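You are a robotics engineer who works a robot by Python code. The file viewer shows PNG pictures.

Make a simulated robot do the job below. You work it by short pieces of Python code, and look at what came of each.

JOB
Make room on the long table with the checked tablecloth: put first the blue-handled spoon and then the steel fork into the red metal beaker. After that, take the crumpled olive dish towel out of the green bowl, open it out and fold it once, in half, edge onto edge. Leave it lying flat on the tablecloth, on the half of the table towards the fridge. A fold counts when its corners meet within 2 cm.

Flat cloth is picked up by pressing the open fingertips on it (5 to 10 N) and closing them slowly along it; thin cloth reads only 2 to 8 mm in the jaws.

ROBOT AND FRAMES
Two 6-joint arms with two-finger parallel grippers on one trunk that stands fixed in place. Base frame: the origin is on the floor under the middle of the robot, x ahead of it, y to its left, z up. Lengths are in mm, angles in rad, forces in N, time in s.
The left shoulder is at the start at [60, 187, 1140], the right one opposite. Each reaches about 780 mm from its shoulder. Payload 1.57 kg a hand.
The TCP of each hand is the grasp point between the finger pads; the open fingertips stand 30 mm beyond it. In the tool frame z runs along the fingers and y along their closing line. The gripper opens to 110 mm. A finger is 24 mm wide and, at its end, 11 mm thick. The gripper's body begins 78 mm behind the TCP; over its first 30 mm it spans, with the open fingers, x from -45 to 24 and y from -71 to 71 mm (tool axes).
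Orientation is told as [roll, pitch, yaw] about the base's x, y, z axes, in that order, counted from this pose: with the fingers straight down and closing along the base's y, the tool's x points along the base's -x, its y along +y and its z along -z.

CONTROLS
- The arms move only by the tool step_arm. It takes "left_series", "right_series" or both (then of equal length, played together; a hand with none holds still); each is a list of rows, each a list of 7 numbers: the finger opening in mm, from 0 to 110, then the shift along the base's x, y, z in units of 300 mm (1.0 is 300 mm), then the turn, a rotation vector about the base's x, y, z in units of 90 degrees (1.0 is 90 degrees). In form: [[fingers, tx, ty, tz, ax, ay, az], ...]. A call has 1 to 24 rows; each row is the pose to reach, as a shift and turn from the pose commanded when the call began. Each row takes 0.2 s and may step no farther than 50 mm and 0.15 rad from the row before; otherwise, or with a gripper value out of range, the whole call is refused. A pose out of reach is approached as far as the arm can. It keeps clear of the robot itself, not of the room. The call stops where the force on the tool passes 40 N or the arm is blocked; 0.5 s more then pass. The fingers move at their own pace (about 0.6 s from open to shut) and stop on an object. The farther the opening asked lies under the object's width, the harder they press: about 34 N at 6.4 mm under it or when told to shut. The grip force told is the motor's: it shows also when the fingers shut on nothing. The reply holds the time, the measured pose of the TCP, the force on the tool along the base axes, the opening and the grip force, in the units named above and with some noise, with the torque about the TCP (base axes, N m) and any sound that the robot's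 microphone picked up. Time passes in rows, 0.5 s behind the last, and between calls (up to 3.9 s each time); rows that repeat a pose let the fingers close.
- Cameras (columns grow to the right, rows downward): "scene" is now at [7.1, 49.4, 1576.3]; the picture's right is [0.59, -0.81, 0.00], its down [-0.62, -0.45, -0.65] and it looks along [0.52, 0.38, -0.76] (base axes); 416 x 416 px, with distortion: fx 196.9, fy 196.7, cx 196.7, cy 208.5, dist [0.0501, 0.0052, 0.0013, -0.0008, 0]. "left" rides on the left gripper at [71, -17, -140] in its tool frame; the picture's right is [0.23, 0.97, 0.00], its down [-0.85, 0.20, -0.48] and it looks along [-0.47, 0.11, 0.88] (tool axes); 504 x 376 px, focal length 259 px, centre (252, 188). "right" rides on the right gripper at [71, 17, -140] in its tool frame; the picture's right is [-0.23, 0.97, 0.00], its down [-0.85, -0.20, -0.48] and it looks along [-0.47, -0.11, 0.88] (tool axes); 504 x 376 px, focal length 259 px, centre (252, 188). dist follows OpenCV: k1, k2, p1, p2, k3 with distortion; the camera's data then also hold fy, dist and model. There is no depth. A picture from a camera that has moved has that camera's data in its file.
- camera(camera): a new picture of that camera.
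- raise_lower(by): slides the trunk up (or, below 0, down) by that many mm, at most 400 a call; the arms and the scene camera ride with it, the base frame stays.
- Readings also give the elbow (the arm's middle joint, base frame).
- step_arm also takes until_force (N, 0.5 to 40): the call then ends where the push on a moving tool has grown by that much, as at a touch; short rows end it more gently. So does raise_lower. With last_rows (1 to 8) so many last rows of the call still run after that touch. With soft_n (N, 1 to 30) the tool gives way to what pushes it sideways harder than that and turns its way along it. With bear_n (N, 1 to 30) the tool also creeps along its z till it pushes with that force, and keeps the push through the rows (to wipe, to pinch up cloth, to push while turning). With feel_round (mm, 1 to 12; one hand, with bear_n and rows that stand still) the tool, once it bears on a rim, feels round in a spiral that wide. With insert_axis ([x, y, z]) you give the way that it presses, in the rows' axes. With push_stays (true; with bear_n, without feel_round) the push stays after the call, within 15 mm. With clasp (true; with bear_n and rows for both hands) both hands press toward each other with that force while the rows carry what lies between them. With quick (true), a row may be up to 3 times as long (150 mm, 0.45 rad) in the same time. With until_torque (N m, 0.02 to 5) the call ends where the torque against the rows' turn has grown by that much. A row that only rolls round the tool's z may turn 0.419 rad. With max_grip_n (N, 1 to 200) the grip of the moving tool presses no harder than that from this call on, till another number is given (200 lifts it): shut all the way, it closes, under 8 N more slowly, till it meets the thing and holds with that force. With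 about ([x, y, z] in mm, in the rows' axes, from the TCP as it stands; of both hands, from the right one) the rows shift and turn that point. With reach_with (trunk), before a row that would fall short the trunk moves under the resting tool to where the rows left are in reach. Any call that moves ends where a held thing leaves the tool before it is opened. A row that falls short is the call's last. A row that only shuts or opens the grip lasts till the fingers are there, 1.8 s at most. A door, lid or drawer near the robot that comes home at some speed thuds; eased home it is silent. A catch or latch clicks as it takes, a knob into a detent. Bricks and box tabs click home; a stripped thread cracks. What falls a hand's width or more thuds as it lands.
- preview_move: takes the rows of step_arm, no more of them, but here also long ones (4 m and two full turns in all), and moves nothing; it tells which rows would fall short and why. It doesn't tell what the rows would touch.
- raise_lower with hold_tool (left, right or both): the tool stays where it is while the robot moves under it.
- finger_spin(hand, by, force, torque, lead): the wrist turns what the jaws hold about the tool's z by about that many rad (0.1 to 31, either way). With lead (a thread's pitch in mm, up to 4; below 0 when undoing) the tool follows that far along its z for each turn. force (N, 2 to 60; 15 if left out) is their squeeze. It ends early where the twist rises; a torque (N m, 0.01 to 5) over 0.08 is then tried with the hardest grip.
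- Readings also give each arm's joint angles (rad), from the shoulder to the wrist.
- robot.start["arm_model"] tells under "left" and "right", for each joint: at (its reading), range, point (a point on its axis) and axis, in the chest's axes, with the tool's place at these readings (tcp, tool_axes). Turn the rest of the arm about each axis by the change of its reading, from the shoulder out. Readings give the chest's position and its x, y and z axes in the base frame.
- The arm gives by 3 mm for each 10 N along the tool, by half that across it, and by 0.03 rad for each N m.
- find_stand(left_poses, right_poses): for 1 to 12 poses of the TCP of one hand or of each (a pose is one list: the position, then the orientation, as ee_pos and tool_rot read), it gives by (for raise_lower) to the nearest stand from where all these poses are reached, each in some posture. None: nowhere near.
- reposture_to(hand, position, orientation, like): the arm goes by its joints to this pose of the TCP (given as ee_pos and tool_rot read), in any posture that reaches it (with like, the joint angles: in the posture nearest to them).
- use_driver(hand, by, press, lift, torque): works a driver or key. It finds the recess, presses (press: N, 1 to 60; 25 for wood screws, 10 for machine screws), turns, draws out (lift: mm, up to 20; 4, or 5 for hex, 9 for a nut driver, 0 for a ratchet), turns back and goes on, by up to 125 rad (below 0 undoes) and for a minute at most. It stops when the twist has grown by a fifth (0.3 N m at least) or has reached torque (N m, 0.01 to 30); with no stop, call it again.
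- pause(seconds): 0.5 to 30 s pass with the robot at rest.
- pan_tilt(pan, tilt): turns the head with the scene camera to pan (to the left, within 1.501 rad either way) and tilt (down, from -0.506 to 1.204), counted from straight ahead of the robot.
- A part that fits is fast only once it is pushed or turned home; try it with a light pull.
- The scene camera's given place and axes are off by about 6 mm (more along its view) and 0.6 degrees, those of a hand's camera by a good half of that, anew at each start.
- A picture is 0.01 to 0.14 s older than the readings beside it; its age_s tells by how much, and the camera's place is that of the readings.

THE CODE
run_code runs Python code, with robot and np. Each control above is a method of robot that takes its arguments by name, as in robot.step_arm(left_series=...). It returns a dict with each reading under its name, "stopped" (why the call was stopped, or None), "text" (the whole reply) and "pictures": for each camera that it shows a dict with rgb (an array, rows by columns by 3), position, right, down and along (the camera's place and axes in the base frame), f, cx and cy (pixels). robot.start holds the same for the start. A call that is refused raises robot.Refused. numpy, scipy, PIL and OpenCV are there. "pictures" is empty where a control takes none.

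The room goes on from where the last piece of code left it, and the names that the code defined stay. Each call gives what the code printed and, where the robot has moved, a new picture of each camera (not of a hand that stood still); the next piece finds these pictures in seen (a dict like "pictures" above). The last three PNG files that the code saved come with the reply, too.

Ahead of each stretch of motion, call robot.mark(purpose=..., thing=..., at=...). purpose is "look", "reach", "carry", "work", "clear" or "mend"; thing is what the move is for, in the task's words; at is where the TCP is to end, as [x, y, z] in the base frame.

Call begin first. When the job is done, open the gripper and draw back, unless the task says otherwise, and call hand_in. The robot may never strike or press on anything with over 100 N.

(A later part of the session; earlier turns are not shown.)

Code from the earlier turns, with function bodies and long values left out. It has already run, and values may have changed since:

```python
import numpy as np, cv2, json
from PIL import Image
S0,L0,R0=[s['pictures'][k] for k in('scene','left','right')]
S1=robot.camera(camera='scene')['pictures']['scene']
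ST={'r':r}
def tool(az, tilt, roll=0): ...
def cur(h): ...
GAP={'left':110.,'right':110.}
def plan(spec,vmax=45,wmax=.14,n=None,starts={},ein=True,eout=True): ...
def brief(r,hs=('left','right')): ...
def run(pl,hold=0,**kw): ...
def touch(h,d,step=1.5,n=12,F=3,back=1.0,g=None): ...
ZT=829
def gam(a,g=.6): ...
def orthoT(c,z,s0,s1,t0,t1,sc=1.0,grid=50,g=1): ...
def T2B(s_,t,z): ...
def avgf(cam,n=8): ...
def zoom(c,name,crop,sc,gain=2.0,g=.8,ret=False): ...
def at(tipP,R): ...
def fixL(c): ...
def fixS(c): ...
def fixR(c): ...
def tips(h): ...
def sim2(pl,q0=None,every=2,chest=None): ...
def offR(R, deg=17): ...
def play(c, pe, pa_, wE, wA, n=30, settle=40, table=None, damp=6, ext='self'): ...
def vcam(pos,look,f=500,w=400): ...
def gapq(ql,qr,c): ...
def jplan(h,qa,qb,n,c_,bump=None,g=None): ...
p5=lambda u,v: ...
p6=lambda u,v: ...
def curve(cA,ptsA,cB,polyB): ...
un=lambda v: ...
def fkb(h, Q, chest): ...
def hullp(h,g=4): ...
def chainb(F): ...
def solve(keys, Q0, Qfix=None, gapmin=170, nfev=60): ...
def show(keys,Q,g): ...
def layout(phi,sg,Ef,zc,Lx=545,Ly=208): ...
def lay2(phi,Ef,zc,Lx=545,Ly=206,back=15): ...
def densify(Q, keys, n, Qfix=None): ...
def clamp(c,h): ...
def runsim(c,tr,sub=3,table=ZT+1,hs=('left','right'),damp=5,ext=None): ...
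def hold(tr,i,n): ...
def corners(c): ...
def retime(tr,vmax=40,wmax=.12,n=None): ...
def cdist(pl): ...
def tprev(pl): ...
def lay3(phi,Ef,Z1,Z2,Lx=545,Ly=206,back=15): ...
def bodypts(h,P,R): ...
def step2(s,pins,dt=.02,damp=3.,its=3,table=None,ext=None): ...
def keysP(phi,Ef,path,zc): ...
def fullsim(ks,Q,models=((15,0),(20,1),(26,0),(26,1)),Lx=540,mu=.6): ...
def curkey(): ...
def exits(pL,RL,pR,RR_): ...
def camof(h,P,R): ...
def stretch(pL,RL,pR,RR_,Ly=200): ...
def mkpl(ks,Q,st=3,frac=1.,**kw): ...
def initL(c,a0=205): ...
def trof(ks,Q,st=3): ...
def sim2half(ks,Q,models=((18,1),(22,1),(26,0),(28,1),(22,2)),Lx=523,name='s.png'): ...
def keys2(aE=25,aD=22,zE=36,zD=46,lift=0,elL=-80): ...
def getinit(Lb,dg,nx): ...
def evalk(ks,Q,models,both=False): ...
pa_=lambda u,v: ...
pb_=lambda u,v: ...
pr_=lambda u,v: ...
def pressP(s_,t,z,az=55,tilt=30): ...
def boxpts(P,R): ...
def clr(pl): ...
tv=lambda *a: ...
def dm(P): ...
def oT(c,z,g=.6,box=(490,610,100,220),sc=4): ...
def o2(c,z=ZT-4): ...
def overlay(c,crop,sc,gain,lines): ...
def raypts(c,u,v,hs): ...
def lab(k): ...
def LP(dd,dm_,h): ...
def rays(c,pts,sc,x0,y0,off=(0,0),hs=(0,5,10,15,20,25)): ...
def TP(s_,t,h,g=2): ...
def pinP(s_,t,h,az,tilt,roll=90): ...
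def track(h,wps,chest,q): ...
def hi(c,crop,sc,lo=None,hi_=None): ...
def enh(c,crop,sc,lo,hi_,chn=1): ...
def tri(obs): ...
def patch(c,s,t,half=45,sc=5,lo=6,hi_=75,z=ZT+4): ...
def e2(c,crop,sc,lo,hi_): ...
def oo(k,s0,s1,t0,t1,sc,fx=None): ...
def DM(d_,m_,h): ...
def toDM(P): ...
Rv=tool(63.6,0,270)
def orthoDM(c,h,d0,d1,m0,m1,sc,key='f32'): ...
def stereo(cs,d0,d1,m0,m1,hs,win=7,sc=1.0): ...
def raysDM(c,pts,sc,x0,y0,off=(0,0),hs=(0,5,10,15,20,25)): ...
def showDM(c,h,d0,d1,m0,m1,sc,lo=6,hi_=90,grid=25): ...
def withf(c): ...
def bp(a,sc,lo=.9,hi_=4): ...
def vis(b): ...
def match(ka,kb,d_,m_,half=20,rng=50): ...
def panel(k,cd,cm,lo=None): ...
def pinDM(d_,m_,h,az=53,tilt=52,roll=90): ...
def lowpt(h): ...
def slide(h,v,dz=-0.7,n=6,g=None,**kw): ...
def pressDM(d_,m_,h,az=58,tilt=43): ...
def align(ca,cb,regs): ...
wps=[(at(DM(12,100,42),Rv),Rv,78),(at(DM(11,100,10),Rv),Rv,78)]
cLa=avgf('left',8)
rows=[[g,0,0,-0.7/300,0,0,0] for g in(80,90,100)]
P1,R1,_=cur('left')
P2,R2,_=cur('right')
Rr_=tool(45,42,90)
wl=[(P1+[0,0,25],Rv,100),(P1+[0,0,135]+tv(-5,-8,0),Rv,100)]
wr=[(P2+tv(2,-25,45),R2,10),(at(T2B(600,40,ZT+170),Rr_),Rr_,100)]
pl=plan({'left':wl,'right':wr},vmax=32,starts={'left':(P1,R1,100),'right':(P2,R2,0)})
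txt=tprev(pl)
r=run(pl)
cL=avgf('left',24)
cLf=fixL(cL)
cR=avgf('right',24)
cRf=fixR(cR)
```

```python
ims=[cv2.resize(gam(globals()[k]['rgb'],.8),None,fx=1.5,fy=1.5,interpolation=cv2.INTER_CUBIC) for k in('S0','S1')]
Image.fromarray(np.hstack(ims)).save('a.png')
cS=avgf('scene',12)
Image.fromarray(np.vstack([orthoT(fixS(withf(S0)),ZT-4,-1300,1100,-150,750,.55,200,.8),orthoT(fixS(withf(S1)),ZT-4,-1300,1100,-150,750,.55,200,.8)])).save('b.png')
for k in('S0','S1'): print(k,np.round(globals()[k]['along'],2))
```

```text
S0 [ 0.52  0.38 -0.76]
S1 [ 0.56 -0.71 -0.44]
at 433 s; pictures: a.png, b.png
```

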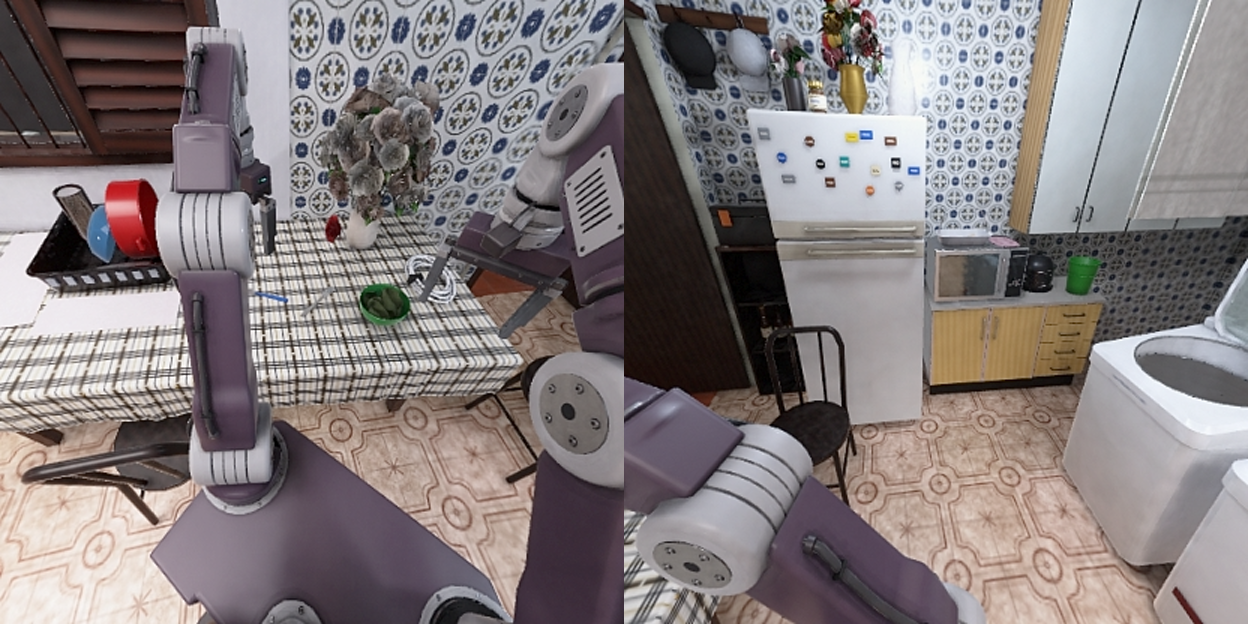

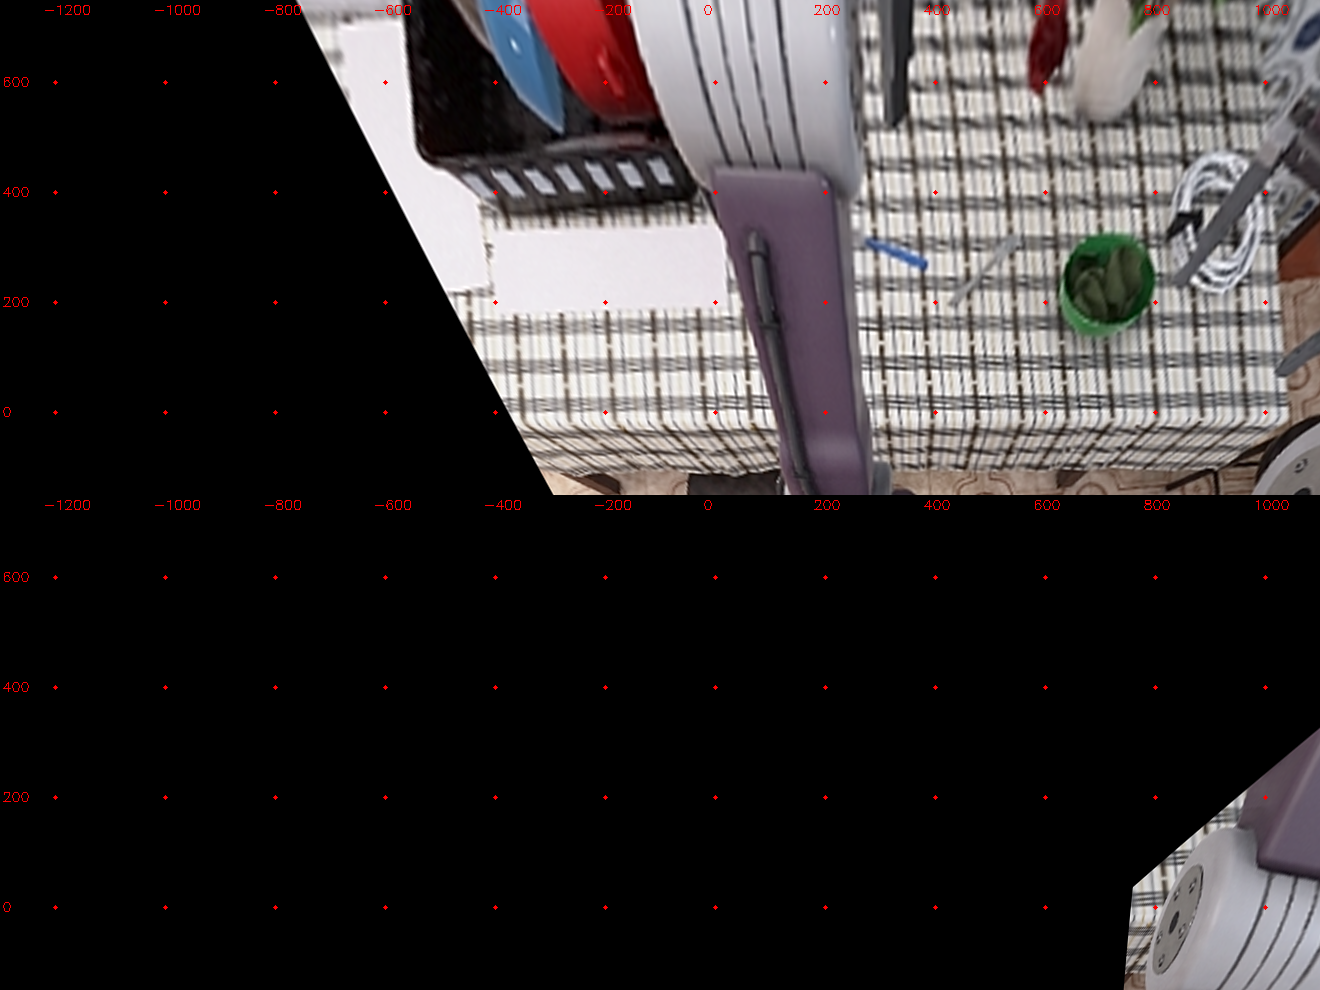

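```python
P1,R1,_=cur('left')
Rf_=tool(63.6,0,270)
Pf=at(T2B(275,35,ZT+215),Rf_)
pl=plan({'left':[(Pf,Rf_,100)]},vmax=35,starts={'left':(P1,R1,100)})
txt=tprev(pl);print(txt);sim2(pl,every=2);assert 'every' in txt
robot.mark(purpose='clear',thing='dish towel',at=Pf.tolist())
r=run(pl,hold=1)
cS=avgf('scene',16);cR=avgf('right',24);cL=avgf('left',8)
zoom(cS,'s.png',(120,110,340,240),5,gain=1.25,g=.9)
Image.fromarray(np.hstack([enh(cR,(190,140,235,180),11,4,60),enh(cR,(255,118,300,158),11,4,60)])).save('r2.png')
Image.fromarray(np.hstack([orthoT(fixS(withf(S0)),ZT+50,450,1050,50,700,.9,100,.8),orthoT(fixS(cS),ZT+50,450,1050,50,700,.9,100,.8)])).save('b.png')
```

```text
every row is in reach
0 L [280. 148. 965.] [ 0.72  0.61  1.41 -0.    1.12 -1.18] 0 | R [ 602.   41. 1001.] [-0.59  0.51  1.73 -2.49 -0.22  0.78] 0 | sep 341 gap 328
2 L [279. 119. 985.] [ 0.72  0.48  1.54 -0.    1.12 -1.18] 0 | R [ 602.   41. 1001.] [-0.59  0.51  1.73 -2.49 -0.22  0.78] 0 | sep 333 gap 326
4 L [ 276.   64. 1024.] [ 0.73  0.26  1.73  0.    1.15 -1.19] 0 | R [ 602.   41. 1001.] [-0.59  0.51  1.73 -2.49 -0.22  0.78] 0 | sep 328 gap 323
6 L [ 275.   35. 1044.] [ 0.74  0.14  1.8   0.    1.2  -1.2 ] 0 | R [ 602.   41. 1001.] [-0.59  0.51  1.73 -2.49 -0.22  0.78] 0 | sep 330 gap 320
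t 434.6 stopped: None
  left [300.7, 399.3, 1074.6] [0.002, -0.001, -0.462] F [-0.2, 0.2, 0.6] gap 99.5 grip 0.1 q [0.726, 0.138, 0.0, 1.805, 0.0, 1.196, -1.189]
   left joints allow a turn about the tool's z of: [1.745, -4.189] | chest position: [0.8, 0.6, 1099.2]
at 435 s; pictures: scene, left, s.png, r2.png, b.png
```

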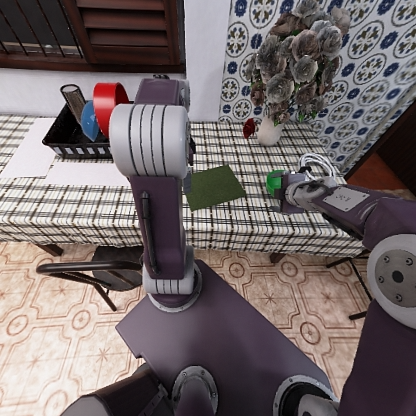

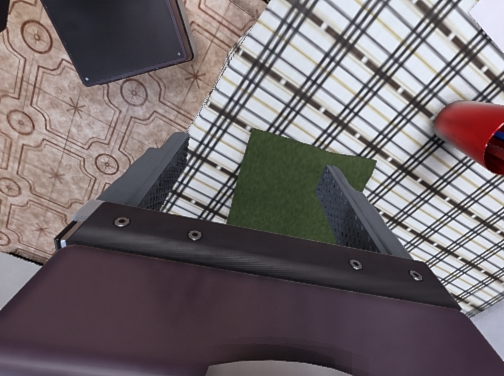

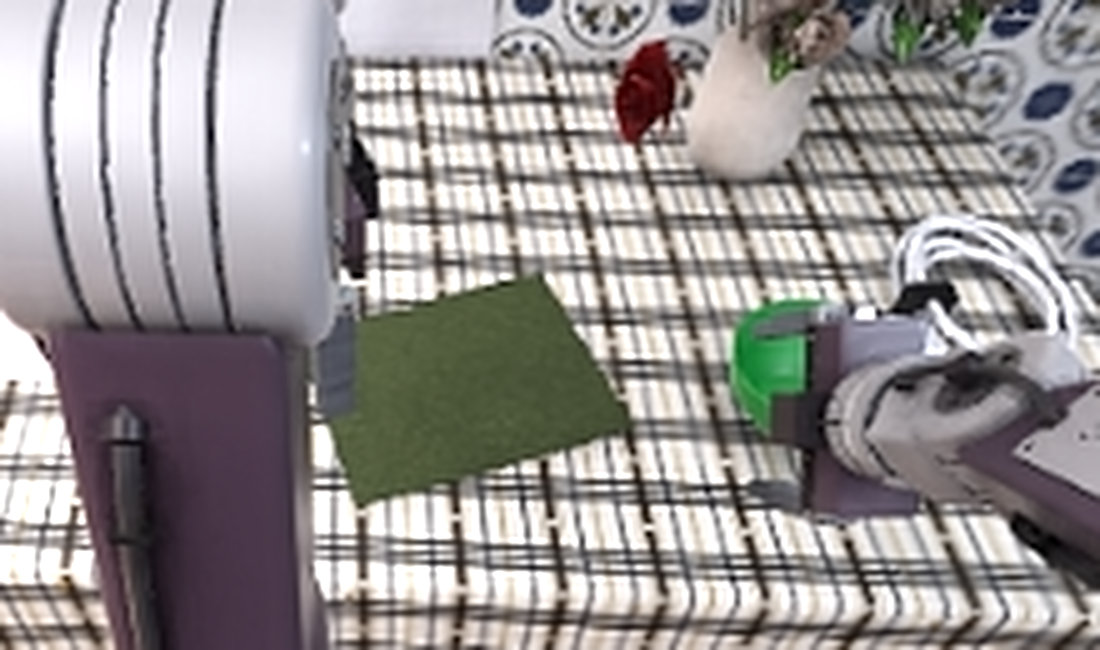

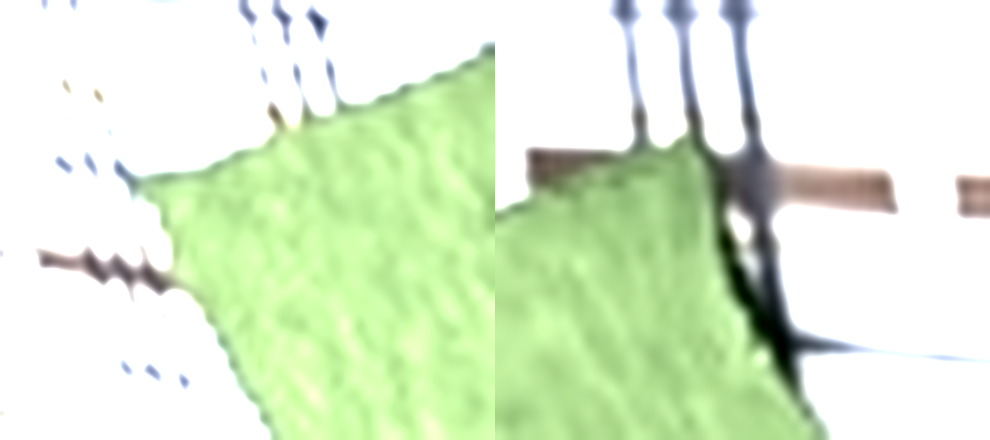

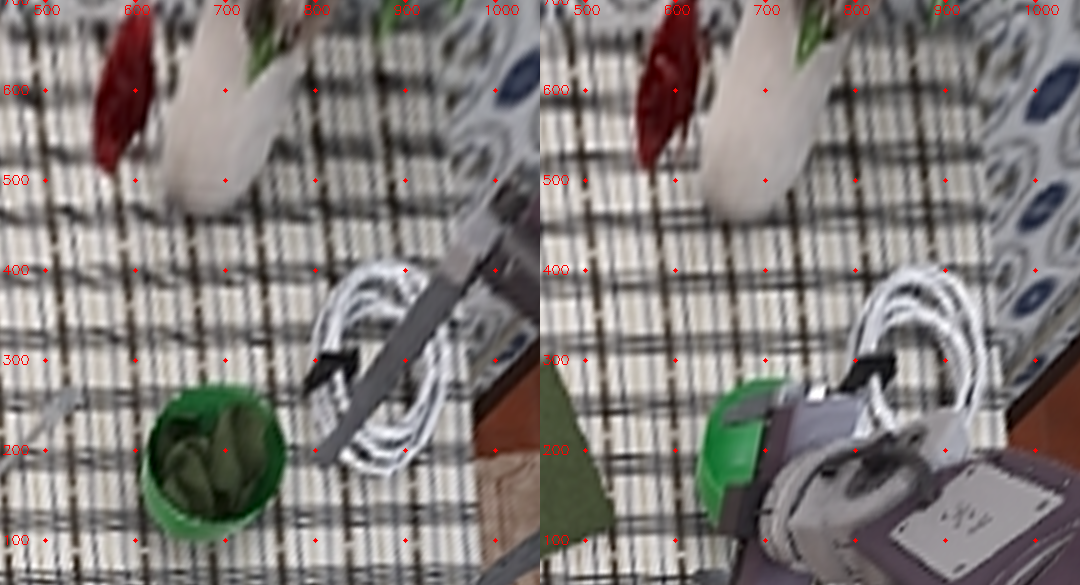

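Request:
hand_in()

```text
Handed in.
```

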